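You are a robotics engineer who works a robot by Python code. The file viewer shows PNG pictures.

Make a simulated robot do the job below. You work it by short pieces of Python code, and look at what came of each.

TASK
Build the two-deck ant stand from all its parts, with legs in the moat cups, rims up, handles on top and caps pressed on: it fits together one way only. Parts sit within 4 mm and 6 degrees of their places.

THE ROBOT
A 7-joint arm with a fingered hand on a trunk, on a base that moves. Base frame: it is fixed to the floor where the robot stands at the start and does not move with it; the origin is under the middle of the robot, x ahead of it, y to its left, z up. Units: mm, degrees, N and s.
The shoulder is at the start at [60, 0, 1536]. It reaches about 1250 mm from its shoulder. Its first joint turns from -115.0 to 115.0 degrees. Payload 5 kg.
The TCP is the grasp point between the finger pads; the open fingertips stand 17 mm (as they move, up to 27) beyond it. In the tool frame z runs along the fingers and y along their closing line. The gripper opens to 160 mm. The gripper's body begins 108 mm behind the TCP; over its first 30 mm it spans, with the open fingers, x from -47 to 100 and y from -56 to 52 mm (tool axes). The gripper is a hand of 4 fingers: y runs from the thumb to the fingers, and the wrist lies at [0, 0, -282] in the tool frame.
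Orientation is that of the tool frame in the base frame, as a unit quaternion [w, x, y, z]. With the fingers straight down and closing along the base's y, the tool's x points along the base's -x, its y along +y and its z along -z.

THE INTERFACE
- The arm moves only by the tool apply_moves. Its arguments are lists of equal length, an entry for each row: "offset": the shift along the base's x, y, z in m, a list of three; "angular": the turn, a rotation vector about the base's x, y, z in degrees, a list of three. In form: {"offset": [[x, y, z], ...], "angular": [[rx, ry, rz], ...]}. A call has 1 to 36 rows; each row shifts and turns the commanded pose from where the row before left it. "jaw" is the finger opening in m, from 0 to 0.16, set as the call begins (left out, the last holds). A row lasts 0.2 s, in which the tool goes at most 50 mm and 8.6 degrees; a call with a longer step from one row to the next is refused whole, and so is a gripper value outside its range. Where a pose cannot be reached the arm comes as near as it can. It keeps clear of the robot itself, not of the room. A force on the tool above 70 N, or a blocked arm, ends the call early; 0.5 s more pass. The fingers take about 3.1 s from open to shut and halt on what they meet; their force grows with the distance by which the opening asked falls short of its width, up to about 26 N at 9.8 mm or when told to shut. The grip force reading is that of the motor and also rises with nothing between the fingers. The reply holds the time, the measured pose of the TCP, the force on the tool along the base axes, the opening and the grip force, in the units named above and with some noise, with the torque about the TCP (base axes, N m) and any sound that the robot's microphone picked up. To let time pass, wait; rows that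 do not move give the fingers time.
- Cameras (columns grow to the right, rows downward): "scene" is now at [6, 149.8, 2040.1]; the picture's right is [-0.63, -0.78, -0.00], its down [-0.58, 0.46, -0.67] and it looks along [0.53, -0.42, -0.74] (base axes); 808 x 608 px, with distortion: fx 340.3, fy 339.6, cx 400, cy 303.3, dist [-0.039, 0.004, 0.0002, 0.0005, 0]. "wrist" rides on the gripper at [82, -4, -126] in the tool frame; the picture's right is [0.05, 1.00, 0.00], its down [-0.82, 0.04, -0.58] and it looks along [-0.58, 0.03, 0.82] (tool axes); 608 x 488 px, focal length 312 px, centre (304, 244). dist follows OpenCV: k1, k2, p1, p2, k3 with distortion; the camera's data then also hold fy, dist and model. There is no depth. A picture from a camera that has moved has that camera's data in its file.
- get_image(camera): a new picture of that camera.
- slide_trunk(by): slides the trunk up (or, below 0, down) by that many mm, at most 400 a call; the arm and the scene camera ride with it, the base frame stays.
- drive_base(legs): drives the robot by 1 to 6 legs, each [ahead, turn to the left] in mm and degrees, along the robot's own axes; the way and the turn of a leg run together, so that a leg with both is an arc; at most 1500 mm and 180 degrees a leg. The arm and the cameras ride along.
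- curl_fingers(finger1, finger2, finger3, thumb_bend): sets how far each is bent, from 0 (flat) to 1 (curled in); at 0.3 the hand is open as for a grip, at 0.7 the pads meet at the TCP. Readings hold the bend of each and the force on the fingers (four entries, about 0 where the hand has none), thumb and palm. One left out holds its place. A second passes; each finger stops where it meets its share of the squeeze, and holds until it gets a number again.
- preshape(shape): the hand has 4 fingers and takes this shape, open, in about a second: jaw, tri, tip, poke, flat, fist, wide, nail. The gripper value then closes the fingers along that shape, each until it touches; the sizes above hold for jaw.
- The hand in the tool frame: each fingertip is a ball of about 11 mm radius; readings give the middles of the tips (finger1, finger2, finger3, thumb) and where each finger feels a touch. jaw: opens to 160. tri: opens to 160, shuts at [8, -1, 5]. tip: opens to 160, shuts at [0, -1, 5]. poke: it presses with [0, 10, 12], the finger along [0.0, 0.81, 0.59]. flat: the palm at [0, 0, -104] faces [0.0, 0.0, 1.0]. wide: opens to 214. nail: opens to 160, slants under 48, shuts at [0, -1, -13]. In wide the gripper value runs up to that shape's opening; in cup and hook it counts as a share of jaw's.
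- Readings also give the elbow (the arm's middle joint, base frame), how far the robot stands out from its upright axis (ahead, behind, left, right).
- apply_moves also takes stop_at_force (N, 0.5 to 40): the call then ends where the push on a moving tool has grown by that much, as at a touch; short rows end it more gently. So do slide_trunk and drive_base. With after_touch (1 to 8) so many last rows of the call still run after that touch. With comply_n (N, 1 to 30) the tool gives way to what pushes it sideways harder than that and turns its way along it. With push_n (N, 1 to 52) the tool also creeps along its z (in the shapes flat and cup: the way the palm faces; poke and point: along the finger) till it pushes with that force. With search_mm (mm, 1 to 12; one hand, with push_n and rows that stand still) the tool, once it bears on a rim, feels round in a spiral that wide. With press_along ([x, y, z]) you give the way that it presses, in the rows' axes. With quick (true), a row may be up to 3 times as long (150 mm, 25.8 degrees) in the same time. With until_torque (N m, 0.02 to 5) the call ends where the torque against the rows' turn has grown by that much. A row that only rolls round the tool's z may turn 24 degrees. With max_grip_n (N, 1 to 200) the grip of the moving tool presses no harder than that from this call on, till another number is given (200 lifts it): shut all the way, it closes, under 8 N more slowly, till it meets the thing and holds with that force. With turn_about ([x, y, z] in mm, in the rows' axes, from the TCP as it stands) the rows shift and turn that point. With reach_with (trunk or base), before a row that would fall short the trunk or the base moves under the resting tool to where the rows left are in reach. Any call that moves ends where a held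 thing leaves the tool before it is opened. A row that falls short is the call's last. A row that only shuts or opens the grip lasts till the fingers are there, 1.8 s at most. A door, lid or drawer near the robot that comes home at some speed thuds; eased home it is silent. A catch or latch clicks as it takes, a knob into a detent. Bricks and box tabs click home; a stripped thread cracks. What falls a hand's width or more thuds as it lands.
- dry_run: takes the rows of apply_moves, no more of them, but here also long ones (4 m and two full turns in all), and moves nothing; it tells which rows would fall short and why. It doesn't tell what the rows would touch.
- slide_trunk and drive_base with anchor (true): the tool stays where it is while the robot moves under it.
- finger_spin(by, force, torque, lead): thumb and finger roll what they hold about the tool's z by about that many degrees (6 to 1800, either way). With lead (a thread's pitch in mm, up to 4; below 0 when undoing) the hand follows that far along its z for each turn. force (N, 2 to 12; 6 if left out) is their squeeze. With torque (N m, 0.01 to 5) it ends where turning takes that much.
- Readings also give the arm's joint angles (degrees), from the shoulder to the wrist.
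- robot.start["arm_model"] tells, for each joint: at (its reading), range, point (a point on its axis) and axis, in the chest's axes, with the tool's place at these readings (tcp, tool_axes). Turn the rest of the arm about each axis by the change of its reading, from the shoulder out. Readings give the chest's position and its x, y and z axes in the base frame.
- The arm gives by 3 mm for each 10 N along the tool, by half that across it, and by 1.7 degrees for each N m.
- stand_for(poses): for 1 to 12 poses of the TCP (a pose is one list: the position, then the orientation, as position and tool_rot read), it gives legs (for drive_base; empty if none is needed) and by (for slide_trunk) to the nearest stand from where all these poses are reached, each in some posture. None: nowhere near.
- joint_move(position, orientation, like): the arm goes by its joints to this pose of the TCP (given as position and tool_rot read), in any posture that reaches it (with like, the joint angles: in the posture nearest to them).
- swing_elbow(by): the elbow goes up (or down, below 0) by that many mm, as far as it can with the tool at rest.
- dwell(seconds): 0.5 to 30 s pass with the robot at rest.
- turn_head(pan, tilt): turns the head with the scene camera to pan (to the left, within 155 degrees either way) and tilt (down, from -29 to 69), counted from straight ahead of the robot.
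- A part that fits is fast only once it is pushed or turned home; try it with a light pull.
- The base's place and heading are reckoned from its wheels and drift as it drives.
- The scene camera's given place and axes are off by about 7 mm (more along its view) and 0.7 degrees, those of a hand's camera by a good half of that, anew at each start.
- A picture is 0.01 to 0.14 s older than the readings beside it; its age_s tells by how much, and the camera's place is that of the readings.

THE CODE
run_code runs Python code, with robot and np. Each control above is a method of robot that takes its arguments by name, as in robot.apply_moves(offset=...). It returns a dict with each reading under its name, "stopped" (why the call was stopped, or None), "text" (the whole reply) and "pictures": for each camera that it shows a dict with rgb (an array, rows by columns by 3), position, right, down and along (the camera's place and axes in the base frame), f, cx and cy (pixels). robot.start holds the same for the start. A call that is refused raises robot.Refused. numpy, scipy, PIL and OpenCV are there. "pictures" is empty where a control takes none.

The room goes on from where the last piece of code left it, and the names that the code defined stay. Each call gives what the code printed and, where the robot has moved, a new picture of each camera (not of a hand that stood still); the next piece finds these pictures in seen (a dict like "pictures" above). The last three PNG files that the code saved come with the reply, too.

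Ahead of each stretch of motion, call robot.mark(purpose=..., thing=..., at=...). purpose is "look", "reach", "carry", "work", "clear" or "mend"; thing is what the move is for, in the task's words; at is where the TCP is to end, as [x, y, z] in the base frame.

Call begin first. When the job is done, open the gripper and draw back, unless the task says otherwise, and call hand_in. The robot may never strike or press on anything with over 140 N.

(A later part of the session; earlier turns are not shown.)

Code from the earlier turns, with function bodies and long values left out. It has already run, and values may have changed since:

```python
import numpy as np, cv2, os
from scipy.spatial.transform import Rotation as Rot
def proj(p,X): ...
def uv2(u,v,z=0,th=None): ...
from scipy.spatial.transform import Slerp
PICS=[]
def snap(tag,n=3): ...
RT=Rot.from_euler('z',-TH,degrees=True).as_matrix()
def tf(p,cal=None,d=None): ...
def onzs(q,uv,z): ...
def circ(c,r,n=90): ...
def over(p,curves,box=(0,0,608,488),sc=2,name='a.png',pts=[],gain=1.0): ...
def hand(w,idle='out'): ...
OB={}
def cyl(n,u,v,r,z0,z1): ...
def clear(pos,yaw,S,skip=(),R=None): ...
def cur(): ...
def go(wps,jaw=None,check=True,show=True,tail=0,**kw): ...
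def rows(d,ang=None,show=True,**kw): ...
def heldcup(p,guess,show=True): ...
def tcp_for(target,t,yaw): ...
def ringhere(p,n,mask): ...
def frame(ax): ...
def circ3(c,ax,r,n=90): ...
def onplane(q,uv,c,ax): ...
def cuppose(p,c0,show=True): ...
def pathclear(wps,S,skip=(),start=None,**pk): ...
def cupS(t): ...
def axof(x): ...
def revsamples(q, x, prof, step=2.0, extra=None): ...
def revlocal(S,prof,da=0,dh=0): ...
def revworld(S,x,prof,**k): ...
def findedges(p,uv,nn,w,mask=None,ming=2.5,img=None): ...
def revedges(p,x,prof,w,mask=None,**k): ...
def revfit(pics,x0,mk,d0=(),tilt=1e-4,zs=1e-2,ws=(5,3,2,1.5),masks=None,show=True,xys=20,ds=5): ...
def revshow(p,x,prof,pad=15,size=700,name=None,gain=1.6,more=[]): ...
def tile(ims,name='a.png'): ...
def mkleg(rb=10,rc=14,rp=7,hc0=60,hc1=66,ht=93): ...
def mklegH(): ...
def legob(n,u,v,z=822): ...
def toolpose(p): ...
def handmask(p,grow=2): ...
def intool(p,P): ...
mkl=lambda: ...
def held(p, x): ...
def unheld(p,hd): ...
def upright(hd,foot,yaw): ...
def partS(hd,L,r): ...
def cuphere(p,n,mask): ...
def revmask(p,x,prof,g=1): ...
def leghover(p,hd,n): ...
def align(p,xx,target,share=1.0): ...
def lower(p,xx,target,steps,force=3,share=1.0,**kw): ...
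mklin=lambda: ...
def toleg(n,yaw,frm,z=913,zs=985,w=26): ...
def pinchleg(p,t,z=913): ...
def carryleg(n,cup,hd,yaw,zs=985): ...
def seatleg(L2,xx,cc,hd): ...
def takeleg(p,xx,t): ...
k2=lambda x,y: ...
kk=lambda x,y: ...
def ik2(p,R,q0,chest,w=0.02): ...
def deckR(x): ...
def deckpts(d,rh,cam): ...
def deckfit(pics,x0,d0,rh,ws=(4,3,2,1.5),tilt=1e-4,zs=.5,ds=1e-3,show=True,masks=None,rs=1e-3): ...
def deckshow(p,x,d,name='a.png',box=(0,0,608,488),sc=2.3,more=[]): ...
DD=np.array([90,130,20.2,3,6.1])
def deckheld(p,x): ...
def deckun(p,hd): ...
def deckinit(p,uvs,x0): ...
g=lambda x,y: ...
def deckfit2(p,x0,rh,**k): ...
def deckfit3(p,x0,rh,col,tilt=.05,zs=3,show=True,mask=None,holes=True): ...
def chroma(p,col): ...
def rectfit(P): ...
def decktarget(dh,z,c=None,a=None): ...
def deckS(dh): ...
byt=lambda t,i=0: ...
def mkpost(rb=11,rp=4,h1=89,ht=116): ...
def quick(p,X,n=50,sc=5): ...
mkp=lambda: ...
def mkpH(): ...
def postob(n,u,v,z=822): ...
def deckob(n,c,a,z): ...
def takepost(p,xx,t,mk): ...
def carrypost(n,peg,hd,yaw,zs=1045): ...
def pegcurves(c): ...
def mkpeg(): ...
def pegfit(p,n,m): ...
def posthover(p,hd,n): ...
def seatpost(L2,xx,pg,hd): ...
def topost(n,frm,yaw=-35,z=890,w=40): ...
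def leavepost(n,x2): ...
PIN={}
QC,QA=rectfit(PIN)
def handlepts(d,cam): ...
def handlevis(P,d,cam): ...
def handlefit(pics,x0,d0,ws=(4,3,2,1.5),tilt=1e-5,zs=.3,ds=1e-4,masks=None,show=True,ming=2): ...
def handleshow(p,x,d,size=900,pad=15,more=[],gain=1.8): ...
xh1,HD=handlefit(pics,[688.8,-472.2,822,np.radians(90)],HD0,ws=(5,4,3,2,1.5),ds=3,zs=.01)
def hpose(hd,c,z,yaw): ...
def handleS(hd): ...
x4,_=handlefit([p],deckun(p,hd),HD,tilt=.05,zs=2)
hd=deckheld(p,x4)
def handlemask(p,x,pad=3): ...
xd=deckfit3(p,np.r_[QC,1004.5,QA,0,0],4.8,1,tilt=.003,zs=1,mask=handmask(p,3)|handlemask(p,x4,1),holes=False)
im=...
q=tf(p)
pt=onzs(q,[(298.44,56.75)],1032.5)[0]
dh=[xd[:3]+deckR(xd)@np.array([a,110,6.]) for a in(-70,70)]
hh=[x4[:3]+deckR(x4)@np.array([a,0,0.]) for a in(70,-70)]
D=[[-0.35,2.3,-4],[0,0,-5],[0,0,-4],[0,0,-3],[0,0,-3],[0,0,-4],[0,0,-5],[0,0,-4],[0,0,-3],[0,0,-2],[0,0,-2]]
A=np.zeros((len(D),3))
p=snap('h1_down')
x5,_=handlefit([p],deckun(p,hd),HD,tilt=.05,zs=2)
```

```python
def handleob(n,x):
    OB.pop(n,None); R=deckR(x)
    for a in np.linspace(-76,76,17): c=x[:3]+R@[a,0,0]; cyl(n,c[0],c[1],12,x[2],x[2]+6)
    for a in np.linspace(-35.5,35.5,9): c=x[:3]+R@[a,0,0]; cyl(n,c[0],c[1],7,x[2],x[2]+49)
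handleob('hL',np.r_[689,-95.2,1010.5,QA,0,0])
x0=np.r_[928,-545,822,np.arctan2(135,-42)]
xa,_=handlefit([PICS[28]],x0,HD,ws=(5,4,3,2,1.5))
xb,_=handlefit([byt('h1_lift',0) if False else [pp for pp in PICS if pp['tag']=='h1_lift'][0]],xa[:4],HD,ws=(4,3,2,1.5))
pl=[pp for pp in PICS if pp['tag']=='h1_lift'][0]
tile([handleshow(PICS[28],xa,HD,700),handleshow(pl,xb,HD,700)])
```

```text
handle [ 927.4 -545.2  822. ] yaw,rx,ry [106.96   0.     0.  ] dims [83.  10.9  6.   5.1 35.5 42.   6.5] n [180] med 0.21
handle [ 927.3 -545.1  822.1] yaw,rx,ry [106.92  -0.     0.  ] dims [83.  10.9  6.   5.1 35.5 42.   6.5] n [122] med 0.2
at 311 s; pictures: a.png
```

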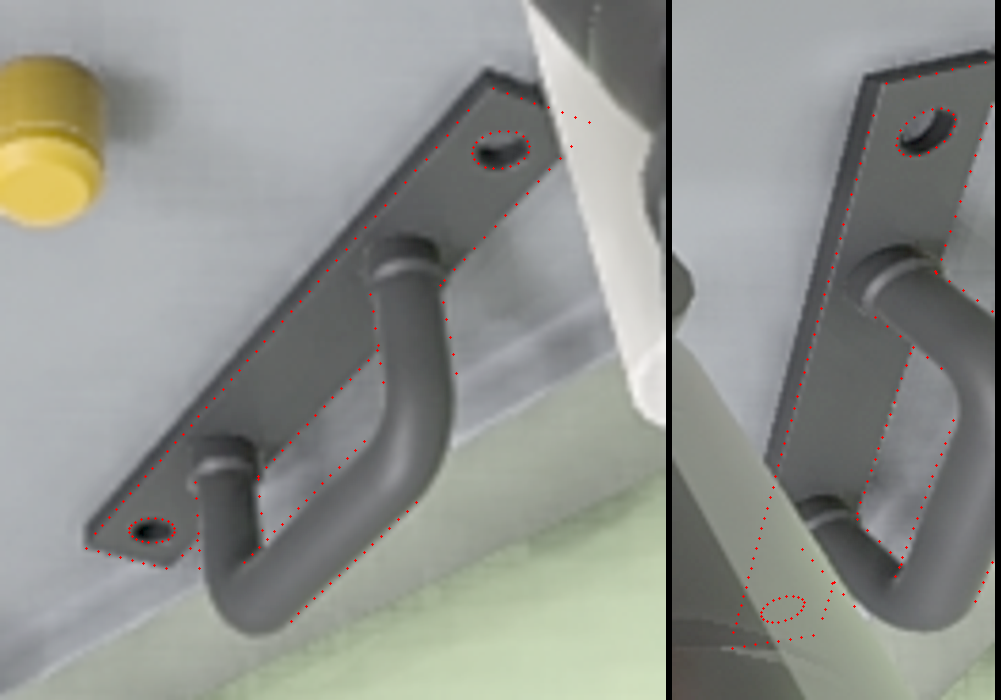

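```python
xh2=xa.copy(); handleob('h2',xh2)
ph=[pp for pp in PICS if pp['tag']=='h1_hover'][0]
print(onzs(tf(ph),[(30,335),(300,329)],818).round(0))
L=[np.c_[np.full(60,u_),np.linspace(-800,0,60),np.full(60,818.)] for u_ in(1000,1030,1060)]
tile([over(ph,L,box=(0,250,400,420),sc=2.2,name=None,gain=1.3),over(PICS[28],L,box=(200,280,500,488),sc=2,name=None)])
print(np.round(hand(40,'jaw')[:,1].max(),0), np.round(hand(40,'jaw')[:,1].min(),0))
```

```text
[[1041. -531.  818.]
 [1088.  -69.  818.]]
59.0 -66.0
at 311 s; pictures: a.png
```

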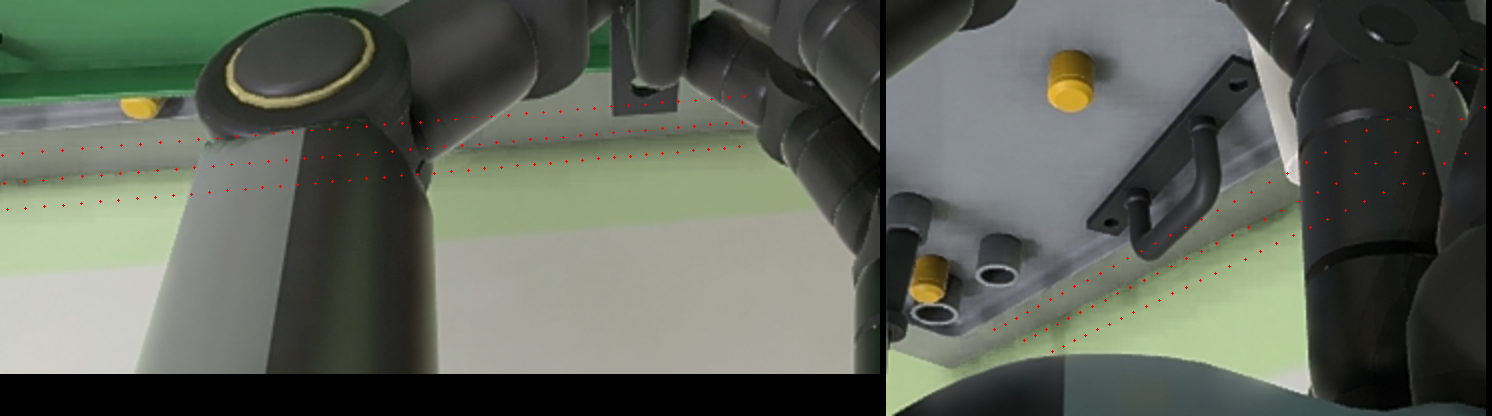

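```python
hd1=deckheld(p,x5); hdg=(np.array([0,-4.9,45.6]),hd1[1])
robot.mark(purpose='clear',thing='handle',at=uv2(689,-99,1100).tolist())
r=rows([[0,0,0]],jaw=36)
T=hpose(hdg,xh2[:2],822,xh2[3]); print(np.round(T[:3],1))
R0=cur()[1]; sl=Slerp([0,1],Rot.concatenate([R0,T[3]]))
Th=(T[0],T[1],T[2]+45,T[3])
W=[(689,-97,1112,R0),(880,-440,1105,sl(.85)),(T[0],T[1],1000,T[3]),Th]
pathclear(W,hand(36,'jaw'),blend=35); pathclear(W,hand(36,'jaw'),blend=35,skip=('hL',)); print(clear(T[:3],0,hand(36,'jaw'),skip=('h2',),R=T[3]))
```

```text
t 312.9 uvz [ 687.7  -93.6 1053.8] yaw -2.1 tilt 6.9 F [-0.1  0.9  0.1] M [-0.01  0.02  0.  ] w 36.2 g 0.1 ff [0.1, 0.0, 0.1, 0.1, 0.0, 0.0] stop None
   q [8.7, 42.6, 30.4, 123.2, -39.3, 21.2, -34.5] tips [[29.7, 28.6, 6.2], [-0.1, 28.1, 6.9], [-29.6, 28.2, 6.6], [0.1, -30.8, 4.2]]
    mean force [-0.05, 0.12, 0.47]
    joints allow a turn about the tool's z of [300.0, -160.0]
   meas-cmd [-0.7 -0.4  0.4] [ 0.02 -0.05  0.01]
[ 926.9 -545.8  867.9]
rows 17 clearance (10.6, 'hL', [689.0, -94.0, 1059.0])
rows 17 clearance (22.1, 'green', [689.0, -94.0, 1059.0])
(18.0, 'tray')
at 313 s; pictures: scene, wrist
```

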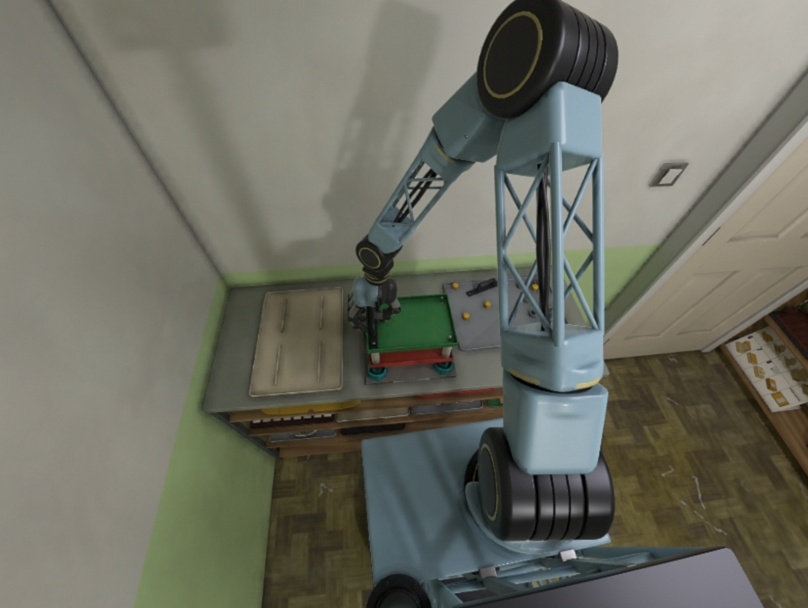

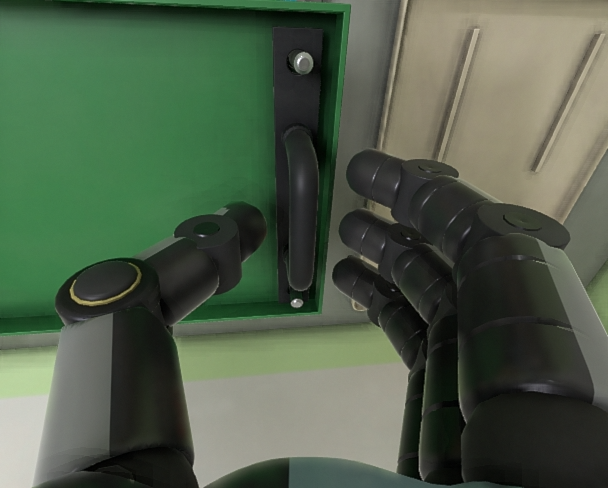

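```python
ph1=snap('h1_placed')
robot.mark(purpose='reach',thing='handle',at=uv2(*T[:3]).tolist())
r=go(W,blend=35)
p=snap('h2_above'); x,_=handlefit([p],xh2[:4],HD); print(deckheld(p,x)[0].round(2))
tile([handleshow(p,x,HD,900)])
```

```text
t 316.8 uvz [ 926.2 -546.6  913.4] yaw -74.0 tilt 6.8 F [-0.1 -0.7  0.2] M [ 0.01  0.03 -0.01] w 36.6 g 0.0 ff [0.0, 0.0, 0.1, 0.0, 0.0, 0.0] stop None
   q [32.2, 66.5, 15.7, 82.6, -20.4, 28.3, -22.8] tips [[29.7, 28.6, 6.2], [-0.1, 28.1, 6.9], [-29.6, 28.2, 6.6], [0.1, -30.8, 4.2]]
    joints allow a turn about the tool's z of [250.0, -180.0]
   meas-cmd [-0.9 -0.6 -0.2] [-0.01  0.12 -0.27]
handle [ 927.7 -543.8  820.8] yaw,rx,ry [107.04  -0.    -0.  ] dims [83.  10.9  6.   5.1 35.5 42.   6.5] n [168] med 0.22
[ 0.88 -8.31 90.73]
at 317 s; pictures: scene, wrist, a.png
```

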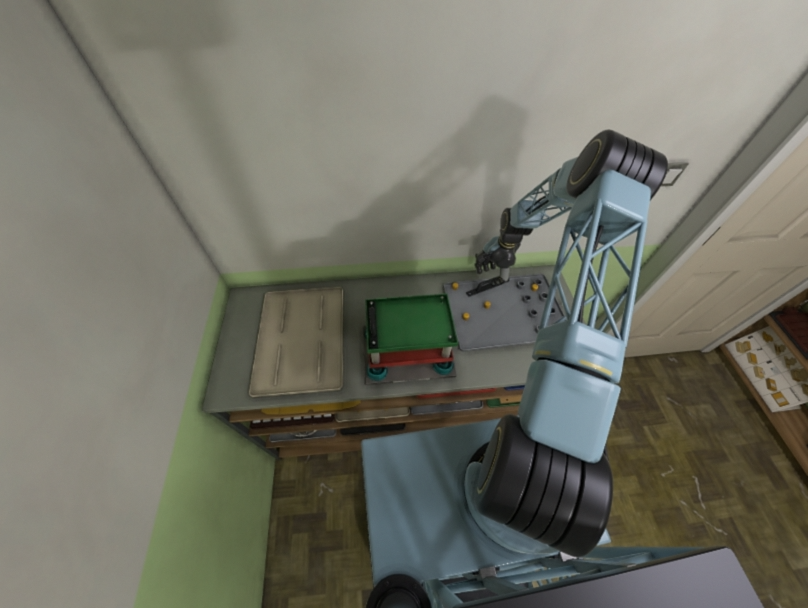

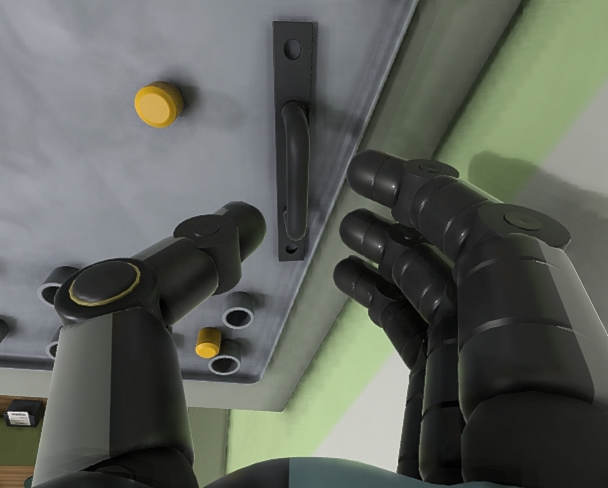

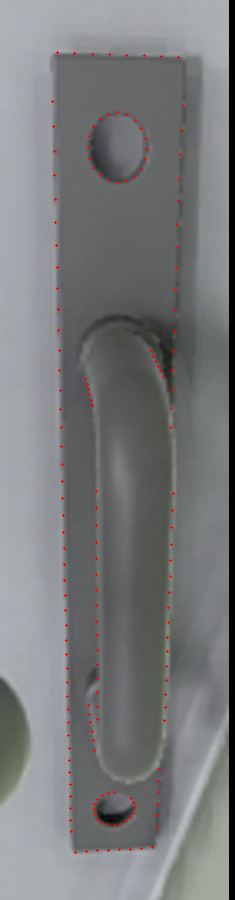

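```python
X,R=toolpose(p); D=x[:3]-R@np.array([0,-5.7,45.6])-X; print(D.round(2))
Ds=np.outer([.3,.35,.25,.1],D); Ds[:,:2]=np.outer([.6,.4,0,0],D[:2])
r=rows(Ds,jaw=22)
p=snap('h2_pre'); x2,_=handlefit([p],x[:4],HD); e=deckheld(p,x2)[0]; print(e.round(2))
if abs(e[1]+5.7)<1.5 and abs(e[2]-45.6)<2:
    r=rows([[0,0,0]]*6,jaw=0,max_grip_n=14)
    p=snap('h2_grip'); x3,_=handlefit([p],x2[:4],HD,tilt=.05,zs=2); hd=deckheld(p,x3); print(hd[0].round(2))
    tile([handleshow(p,x3,HD,900)])
```

```text
[  2.31   1.99 -45.11]
t 318.1 uvz [ 927.9 -543.4  867.4] yaw -74.0 tilt 7.1 F [ 0.5 -0.   0.4] M [ 0.01 -0.01  0.03] w 22.5 g 0.2 ff [0.1, 0.0, 0.1, 0.0, 0.0, 0.0] stop None
   q [31.3, 70.8, 14.7, 79.8, -20.6, 26.5, -22.8] tips [[29.7, 21.1, 5.9], [-1.2, 21.2, 5.6], [-30.4, 21.1, 6.4], [1.0, -23.0, 4.1]]
    joints allow a turn about the tool's z of [250.0, -180.0]
   meas-cmd [-0.8  0.5  0.1] [ 0.08  0.02 -0.18]
handle [ 927.4 -543.6  821.7] yaw,rx,ry [106.96  -0.    -0.  ] dims [83.  10.9  6.   5.1 35.5 42.   6.5] n [149] med 0.19
[-0.25 -5.84 46.04]
t 320.3 uvz [ 927.9 -543.3  867.3] yaw -74.0 tilt 7.1 F [-0.3 -0.  -0.4] M [ 0.01  0.03 -0.02] w 8.7 g 13.8 ff [4.5, 4.1, 4.7, 0.0, 13.0, 0.0] stop None
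   q [31.3, 70.8, 14.8, 79.8, -20.6, 26.5, -22.8] tips [[29.8, 15.3, 5.3], [0.0, 15.4, 6.5], [-30.3, 14.3, 5.8], [0.1, -16.7, 4.1]]
    mean force [0.07, 0.01, -0.27]
    touch [[29.9, 7.7, 5.3], [0.0, 7.1, 4.4], [-30.3, 6.7, 5.9], [-0.3, -6.0, 2.1]]
    joints allow a turn about the tool's z of [250.0, -180.0]
   meas-cmd [-0.5  0.4 -0.1] [ 0.06  0.02 -0.09]
handle [ 926.  -544.1  823.4] yaw,rx,ry [105.43  -0.85   5.22] dims [83.  10.9  6.   5.1 35.5 42.   6.5] n [126] med 0.26
[-0.47 -7.14 44.05]
at 320 s; pictures: scene, wrist, a.png
```

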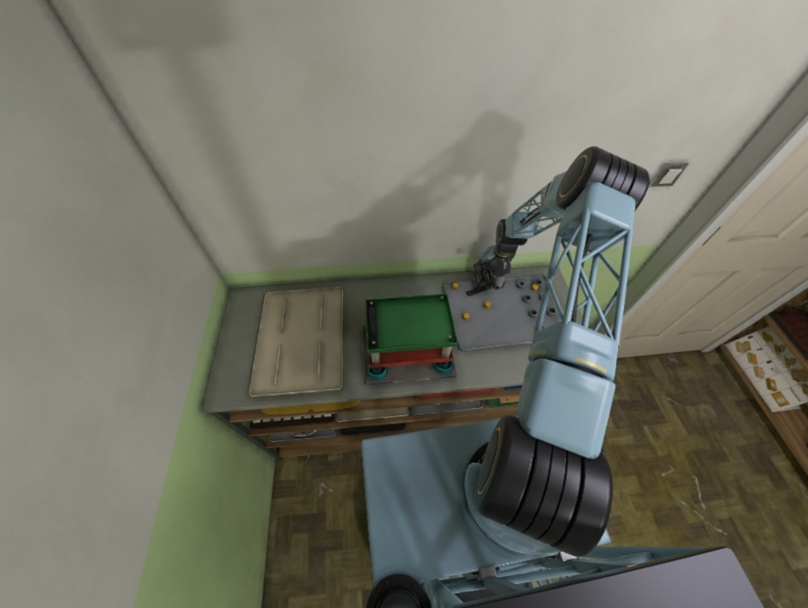

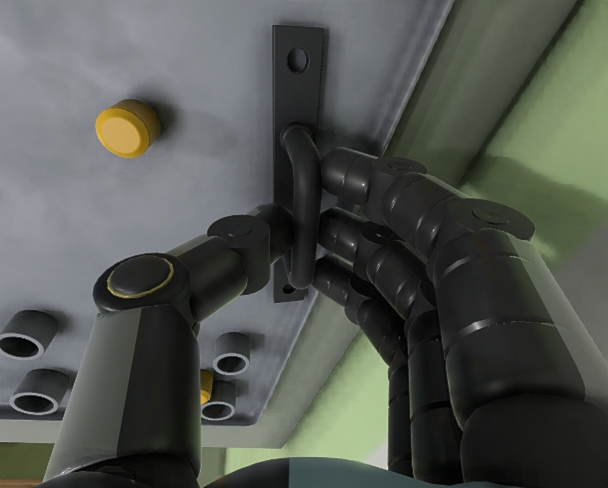

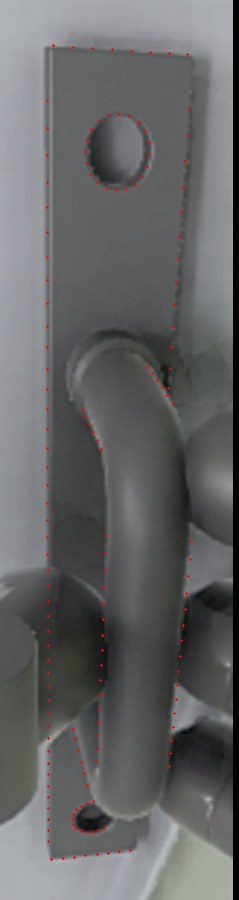

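```python
OB.pop('h2',None)
robot.mark(purpose='carry',thing='handle',at=uv2(683,-316,1056).tolist())
r=rows([[0,0,4],[-1,0,9],[-3,2,15],[-5,5,15],[-3,3,8]])
p=snap('h2_lift'); x4,_=handlefit([p],deckun(p,hd),HD,tilt=.05,zs=2); hd=deckheld(p,x4); print(hd[0].round(2))
tile([handleshow(p,x4,HD,900)])
cR=(np.array(PIN['FR'][:2])+np.array(PIN['BR'][:2]))/2
T=hpose(hd,cR+[-.5,0],1046,np.pi+QA); print(np.round(T[:3],1), (RT@T[3].as_matrix()).round(2))
R0=cur()[1]; sl=Slerp([0,1],Rot.concatenate([R0,T[3]]))
W=[(870,-490,1120,sl(.4)),(T[0]+10,T[1]-12,1122,T[3]),T]
S=np.vstack([hand(13,'jaw'),handleS(hd)])
pathclear(W,S,blend=40)
```

```text
t 321.7 uvz [ 916.4 -532.3  917.9] yaw -74.0 tilt 7.0 F [-0.5  0.4 -0.9] M [-0.    0.01  0.  ] w 8.7 g 13.5 ff [4.7, 4.1, 4.5, 0.1, 13.1, 0.0] stop None
   q [31.3, 64.7, 14.9, 85.9, -20.0, 26.4, -21.9] tips [[29.8, 15.3, 5.3], [0.0, 15.4, 6.5], [-30.3, 14.3, 5.8], [0.1, -16.7, 4.1]]
    touch [[30.1, 6.7, 5.1], [0.0, 6.5, 3.6], [-29.6, 6.3, 4.7], [-0.3, -5.5, 2.2]]
    joints allow a turn about the tool's z of [250.0, -180.0]
   meas-cmd [0.  0.9 0. ] [-0.09 -0.03 -0.03]
handle [ 914.  -533.9  875.1] yaw,rx,ry [105.43  -0.95   5.17] dims [83.  10.9  6.   5.1 35.5 42.   6.5] n [124] med 0.21
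[-0.59 -7.14 43.81]
[ 682.2 -317.7 1090.3] [[-1.    0.01  0.  ]
 [ 0.02  0.98  0.21]
 [-0.    0.21 -0.98]]
rows 13 clearance (12.3, 'pinBR', [682.0, -318.0, 1090.0])
at 322 s; pictures: scene, wrist, a.png
```

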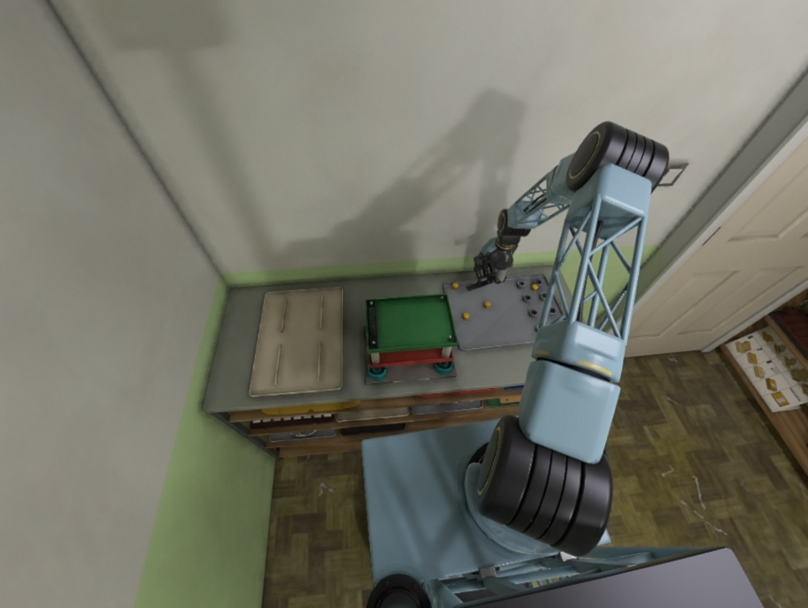

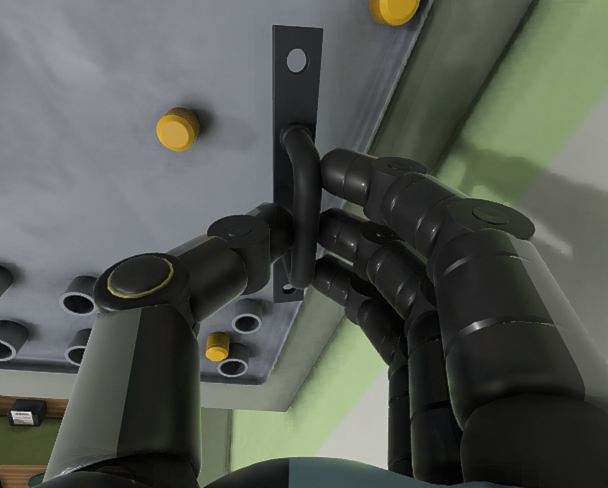

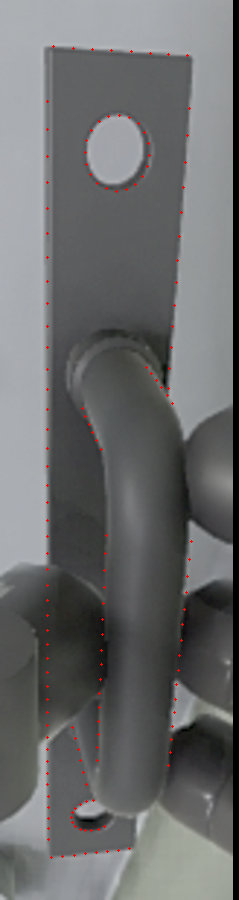

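```python
r=go(W,blend=40)
p=snap('h2_hover'); x4,_=handlefit([p],deckun(p,hd),HD,tilt=.05,zs=2); hd=deckheld(p,x4); print(hd[0].round(2))
xd=deckfit3(p,np.r_[QC,1004.5,QA,0,0],4.8,1,tilt=.003,zs=1,mask=handmask(p,3)|handlemask(p,x4,1),holes=False)
dh=[xd[:3]+deckR(xd)@np.array([a,-110,6.]) for a in(-70,70)]; print(np.round(dh,1))
hh=[x4[:3]+deckR(x4)@np.array([a,0,0.]) for a in(70,-70)]; print(np.round(hh,1))
im=over(p,[circ((*dh[0][:2],1032.5),2.2,24),circ((*dh[0][:2],1030.5),4,24)],box=(272,35,322,85),sc=16,name=None,gain=1.6)
tile([im,handleshow(p,x4,HD,800,pad=40)])
```

```text
t 324.7 uvz [ 682.2 -317.4 1090.1] yaw -0.6 tilt 12.0 F [ 0.6  0.3 -0.4] M [ 0.02 -0.    0.  ] w 9.0 g 13.9 ff [4.3, 4.5, 4.4, 0.0, 12.9, 0.0] stop None
   q [46.3, 41.2, 42.1, 127.8, -35.0, 25.5, -66.5] tips [[29.8, 15.3, 5.3], [0.0, 15.4, 6.5], [-29.7, 13.8, 6.2], [0.1, -16.7, 4.1]]
    touch [[30.3, 6.7, 5.1], [-0.2, 6.4, 3.1], [-30.6, 6.2, 5.1], [0.0, -5.6, 2.5]]
    joints allow a turn about the tool's z of [330.0, -140.0]
   meas-cmd [-0.3 -0.9  0.5] [-0.09  0.19  0.19]
handle [ 682.1 -317.2 1046.1] yaw,rx,ry [178.59   0.51  -0.7 ] dims [83.  10.9  6.   5.1 35.5 42.   6.5] n [126] med 0.14
[-0.65 -6.74 44.94]
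deck [ 683.9 -207.1 1005.2] yaw,rx,ry [-1.49 -0.   -0.  ] n 128 med 0.14
[[ 611.  -315.2 1011.2]
 [ 751.  -318.8 1011.2]]
[[ 612.1 -315.5 1045.3]
 [ 752.1 -318.9 1047. ]]
at 325 s; pictures: scene, wrist, a.png
```

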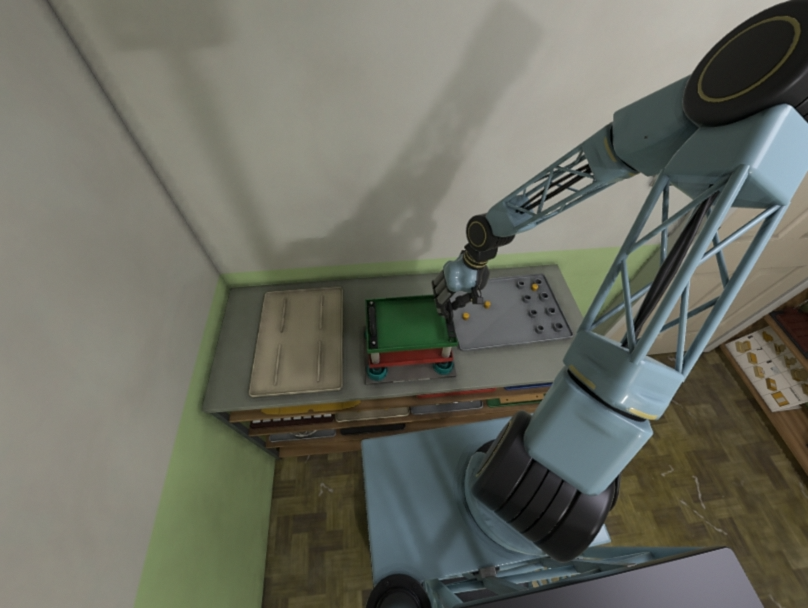

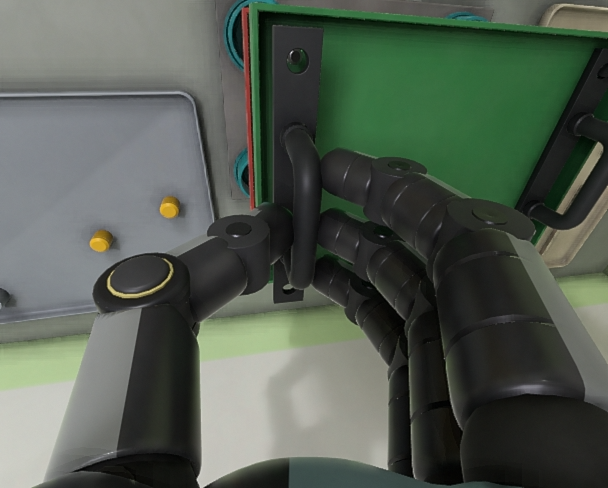

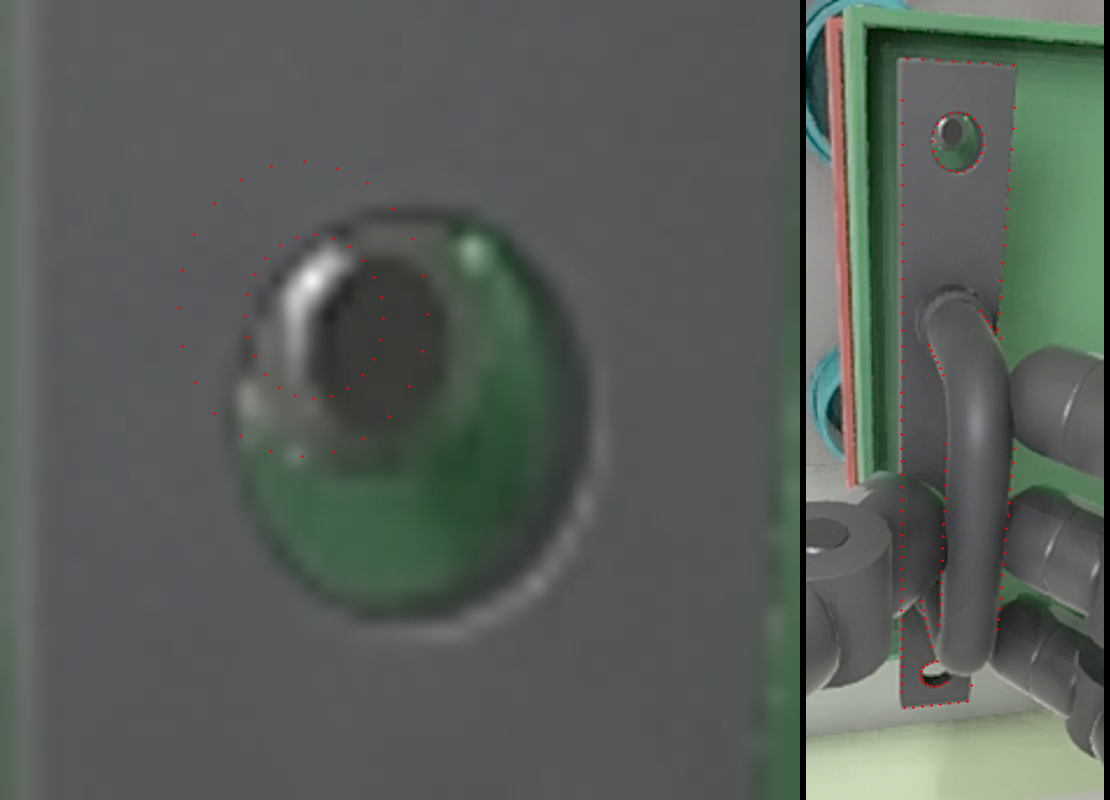

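```python
pt=onzs(tf(p),[(295.25,56.06)],1033)[0]; print(pt.round(2))
near=0.75*pt[:2]+0.25*dh[0][:2]; far=dh[1][:2]+0.5*(pt[:2]-dh[0][:2])
dc=(near+far)/2-x4[:2]; dy=np.degrees(np.arctan2(*(far-near)[::-1])+np.pi-x4[3]); print(dc.round(2),round(dy,2))
D=np.array([[*dc,-4],[0,0,-5],[0,0,-4],[0,0,-3],[0,0,-3],[0,0,-4],[0,0,-5],[0,0,-4],[0,0,-3],[0,0,-2],[0,0,-2]])
A=np.zeros((len(D),3)); A[0]=[0,0.4,dy]
assert np.abs(dc).max()<3 and abs(dy)<1
r=rows(D,A,stop_at_force=3)
p=snap('h2_down'); x5,_=handlefit([p],deckun(p,hd),HD,tilt=.05,zs=2); print(deckheld(p,x5)[0].round(2))
tile([handleshow(p,x5,HD,1000,pad=40)])
```

```text
[ 611.71 -313.19 1033.  ]
[-0.67  1.43] -0.28
t 327.5 uvz [ 682.7 -315.2 1053.8] yaw -1.3 tilt 12.0 F [0.3 1.1 1.1] M [ 0.01  0.07 -0.04] w 8.9 g 13.4 ff [4.6, 4.2, 4.4, 0.0, 12.2, 0.0] stop stopped in row 11: the force on the tool changed by as much as was asked; the commanded pose now lies on the row's line, as far along as the tool got
   q [42.3, 44.0, 37.1, 127.5, -37.7, 21.6, -64.1] tips [[29.8, 15.3, 5.3], [0.0, 15.4, 6.5], [-29.7, 13.8, 6.2], [0.1, -16.7, 4.1]]
    touch [[29.8, 7.5, 4.7], [0.3, 7.1, 3.5], [-30.5, 5.9, 4.8], [-0.4, -5.8, 1.4]]
    joints allow a turn about the tool's z of [330.0, -140.0]
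    stopped in row 11 the force on the tool changed by as much as was asked; the commanded pose now lies on the row's line, as far along as the tool got
handle [ 683.3 -314.6 1009.9] yaw,rx,ry [178.42   0.96  -0.05] dims [83.  10.9  6.   5.1 35.5 42.   6.5] n [120] med 0.23
[-0.47 -6.7  44.14]
at 327 s; pictures: scene, wrist, a.png
```

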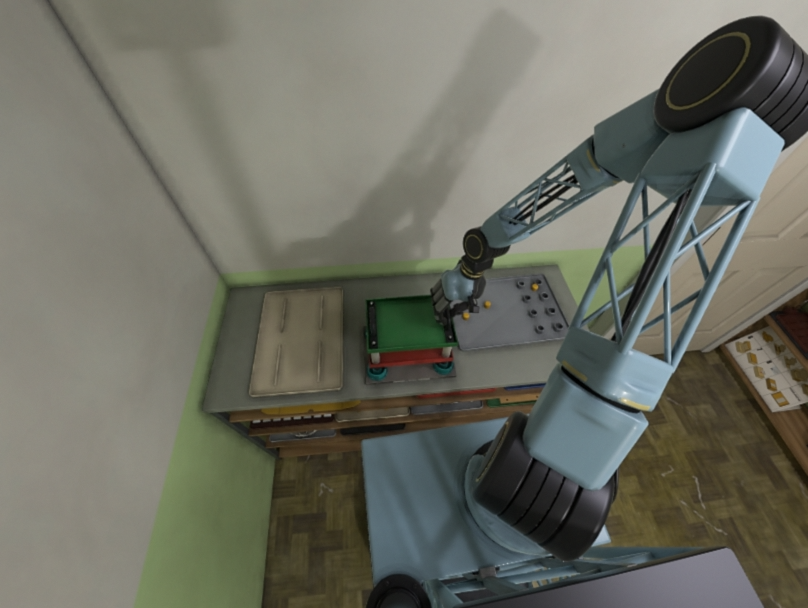

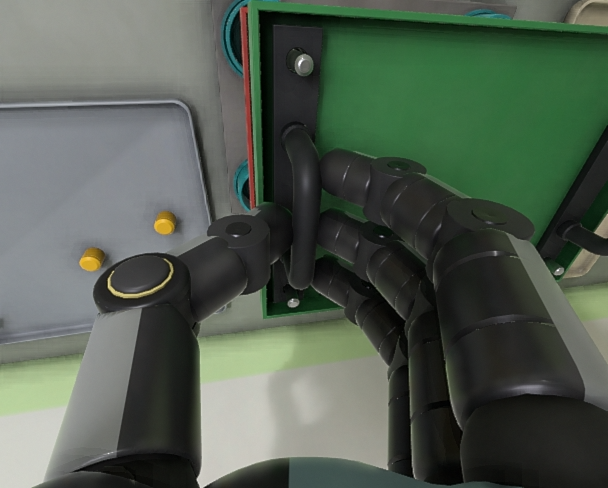

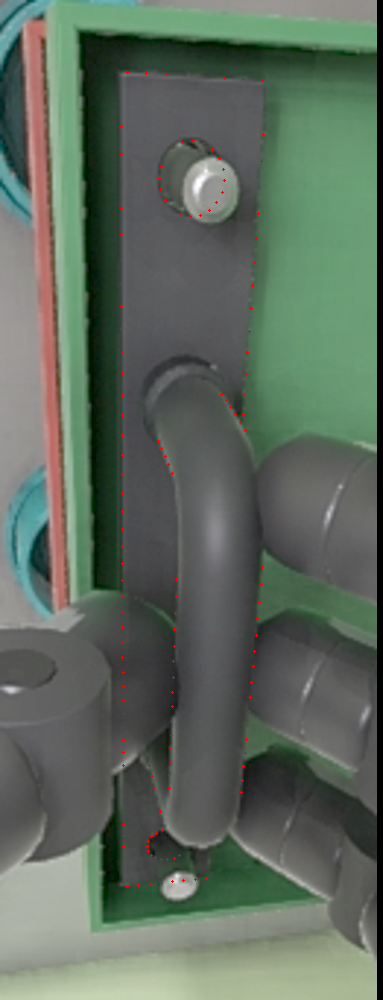

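```python
def bt(t): return [pp for pp in PICS if pp['tag']==t][-1]
ims=[]
for t,C in(('h1_grip',(798.6,-434.2,832)),('h2_grip',(841.5,-527.5,832)),('h2_above',(900,-733,832)),('h2_down',(798.6,-434.2,832))):
    pp=bt(t); u0,v0=proj(tf(pp),np.array([C],float))[0].astype(int); b=(u0-40,v0-40,u0+40,v0+40)
    ims.append(over(pp,[],box=b,sc=5.5,name=None,gain=1.0))
tile(ims)
```

```text
at 327 s; pictures: a.png
```

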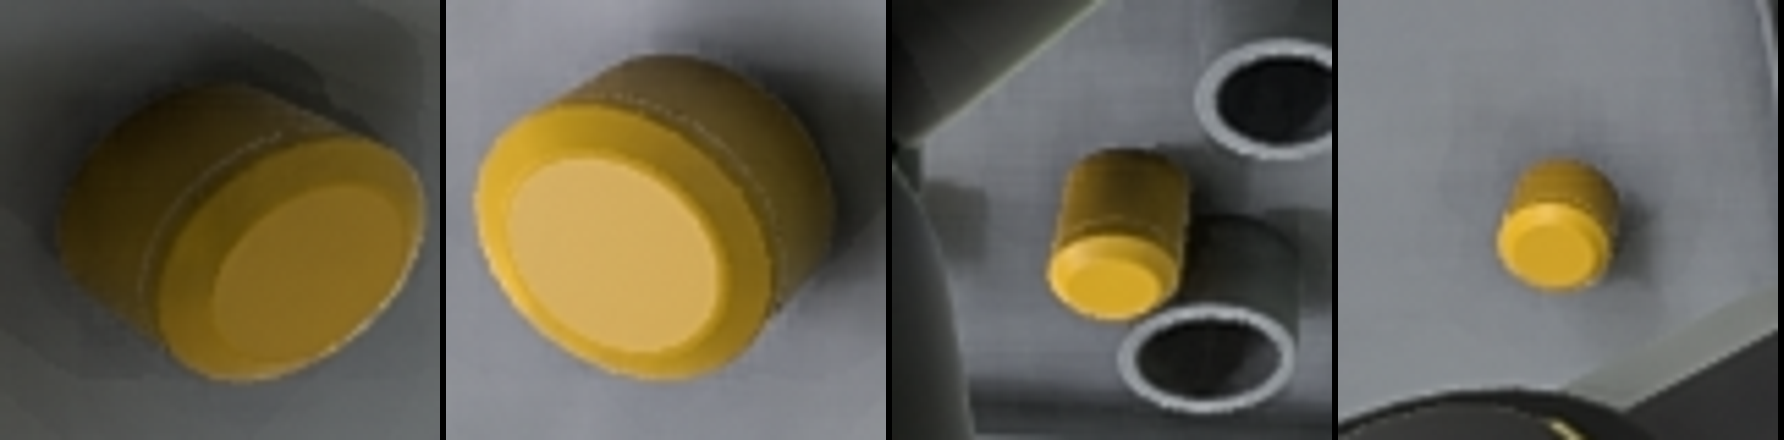

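```python
mkcap=lambda r,h,rt,H:[(r,0,h,'stb'),(rt,H-.01,H,'t')]
ims=[]
pa=[bt('h1_above'),bt('h1_grip'),bt('h2_down')]
xc2,dc2=revfit(pa,[798.6,-434.2,822],mkcap,(12,20,9,23),ws=(6,4,3,2,1.5))
pb=[bt('h2_above'),bt('h2_grip'),bt('h2_down')]
xc1,dc1=revfit(pb,[841.5,-527.5,822],mkcap,(12,20,9,23),ws=(6,4,3,2,1.5))
for pp in pa[:2]: ims.append(revshow(pp,xc2,mkcap(*dc2),size=420,gain=1.2))
for pp in pb[:2]: ims.append(revshow(pp,xc1,mkcap(*dc1),size=420,gain=1.2))
tile(ims)
```

```text
fit [ 799.5 -434.8  822. ] tilt [-0.  0.] dims [10.87 18.81 10.88 18.82] n [138, 140, 141] med 0.3
fit [ 841.1 -526.7  822. ] tilt [-0. -0.] dims [10.82 19.38  8.47 23.95] n [126, 126, 127] med 0.31
at 327 s; pictures: a.png
```

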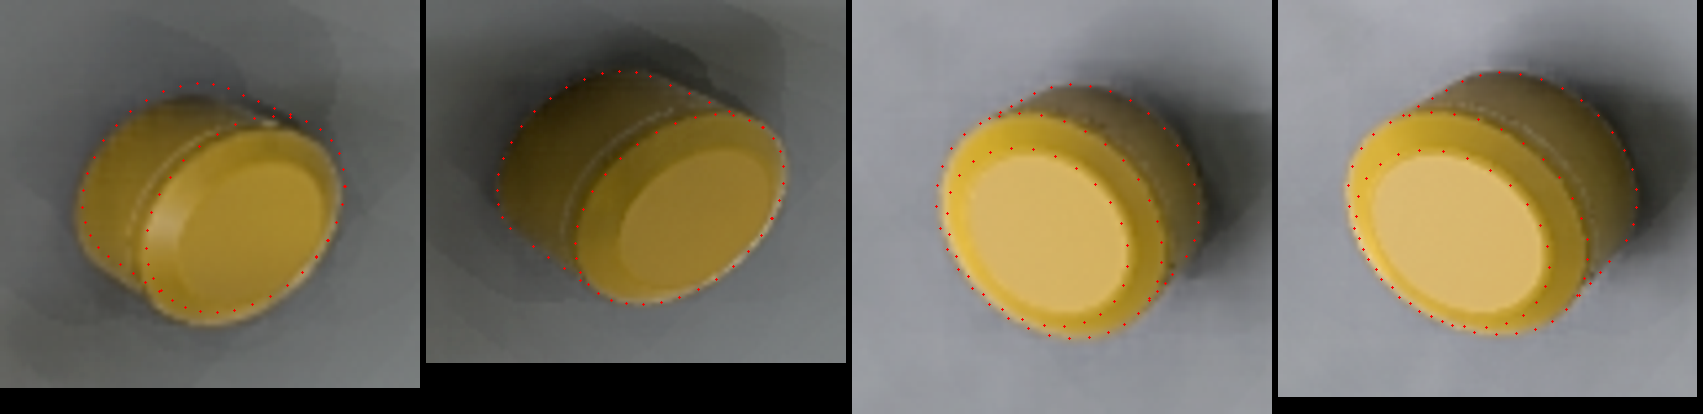

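```python
ims=[]
for t,c in(('h1_grip',(799.5,-434.8)),('h1_lift',(799.5,-434.8)),('h2_grip',(841.1,-526.7)),('h2_above',(841.1,-526.7))):
    pp=bt(t); x_,_=revfit([pp],[*c,822],mkcap,(11,19,7.7,22),ws=(4,3),ds=1e-3,show=False)
    x_,d_=revfit([pp],x_[:3],mkcap,(11,19,7.7,22),ws=(2,1.5,1.2),zs=.005); ims.append(revshow(pp,x_,mkcap(*d_),size=420,gain=1.2))
tile(ims)
```

```text
fit [ 799.9 -434.7  822. ] tilt [-0. -0.] dims [10.97 18.65  7.93 21.5 ] n [125] med 0.09
fit [ 799.1 -435.1  822. ] tilt [-0. -0.] dims [11.03 18.6   8.38 22.39] n [123] med 0.07
fit [ 841.1 -526.5  822. ] tilt [-0. -0.] dims [10.75 20.02  7.58 22.52] n [122] med 0.07
fit [ 841.6 -526.4  822. ] tilt [-0. -0.] dims [10.72 19.84  7.65 22.27] n [123] med 0.07
at 327 s; pictures: a.png
```

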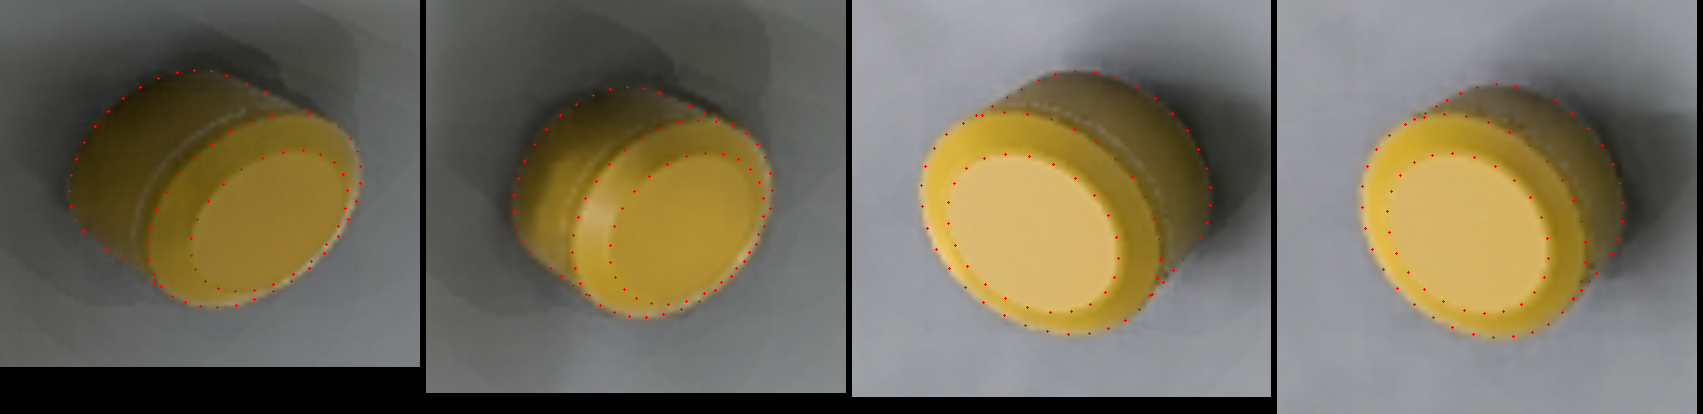

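```python
CP=mkcap(10.9,19.3,7.75,22.1)
capfit=lambda pics,x0,**k: revfit(pics,x0,lambda:CP,(),**k)[0]
handleob('hR',np.r_[683,-315.3,1010.5,QA,0,0])
x4c=capfit([bt('h2_above')],[900,-733,822],ws=(5,4,3,2,1.5),zs=.005); x4d=capfit([bt('h2_lift')],x4c[:3],ws=(4,3,2,1.5),zs=.005)
print(onzs(tf(bt('h2_lift')),[(395,2)],844).round(1))
c=[]
for i,pp in enumerate(PICS):
    q=tf(pp); C=np.array([945,-425,835.]); v=C-q['position']
    if v@q['along']<50: continue
    uv=proj(q,C[None])[0]
    if 25<uv[0]<583 and 25<uv[1]<440 and not handmask(pp,6)[int(uv[1]),int(uv[0])]: c.append((np.linalg.norm(v).round(0),i,pp['tag']))
c.sort(); print(c[:6])
x3c=capfit([PICS[c[0][1]]],[945,-425,822],ws=(8,5,4,3,2,1.5),zs=.005)
tile([revshow(bt('h2_above'),x4c,CP,size=450,pad=30,gain=1.2),revshow(PICS[c[0][1]],x3c,CP,size=450,pad=30,gain=1.2)])
print({k:OB[k] for k in OB if k.startswith('hold') or k.startswith('cap')})
print(robot.start['arm_model'])
```

```text
fit [ 901.4 -734.8  822. ] tilt [-0.  0.] dims [] n [126] med 0.21
fit [ 901.9 -736.7  822. ] tilt [-0.  0.] dims [] n [125] med 0.2
[[ 941.3 -426.8  844. ]]
[(np.float64(371.0), 40, 'leg down'), (np.float64(371.0), 41, 'legBR free'), (np.float64(392.0), 39, 'cBR leg hover'), (np.float64(406.0), 76, 'post down'), (np.float64(406.0), 77, 'postBR free'), (np.float64(436.0), 26, 'after preshape')]
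fit [ 944.9 -424.7  822. ] tilt [-0.  0.] dims [] n [124] med 0.15
{'cap1': [(841, -527.5, 11, 822, 842)], 'cap3': [(945, -425, 11, 822, 842)], 'holdL0': [(711, -687, 15, 822, 842)], 'holdP0': [(710, -757, 17, 822, 842)], 'holdL1': [(781, -687, 15, 822, 842)], 'holdP1': [(780, -757, 17, 822, 842)], 'holdL2': [(851, -687, 15, 822, 842)], 'holdP2': [(850, -757, 17, 822, 842)], 'holdL3': [(921, -687, 15, 822, 842)], 'holdP3': [(920, -757, 17, 822, 842)], 'cap4': [(900, -733, 11, 822, 842)], 'cap2': [(798.6, -434.2, 11, 822, 842)]}
{'at': [86.79, 50.64, -12.34, 117.52, 37.78, 15.66, 138.58], 'range': [[-112.0, 112.0], [-18.0, 155.0], [-147.0, 147.0], [2.0, 147.0], [-164.0, 164.0], [-115.0, 115.0], [-172.0, 172.0]], 'point': [[60.0, 0.3, -99.9], [60.0, 0.3, 0.1], [66.5, -115.3, 95.1], [73.9, -412.2, 284.1], [45.7, -484.3, 151.4], [-10.3, -547.7, -150.3], [-10.3, -547.8, -220.3]], 'axis': [[0.0, -0.0002, -1.0], [0.9984, 0.056, 0.0], [0.0433, -0.7718, 0.6343], [0.9829, -0.0807, -0.1653], [-0.1785, -0.2026, -0.9628], [0.7498, -0.6617, 0.0002], [0.0, -0.0002, -1.0]], 'slides': [False, False, False, False, False, False, False], 'tcp': [-10.2, -547.8, -432.1], 'tool_axes': [[-1.0, 0.0001, 0.0], [0.0001, 1.0, -0.0002], [0.0, -0.0002, -1.0]]}
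at 327 s; pictures: a.png
```

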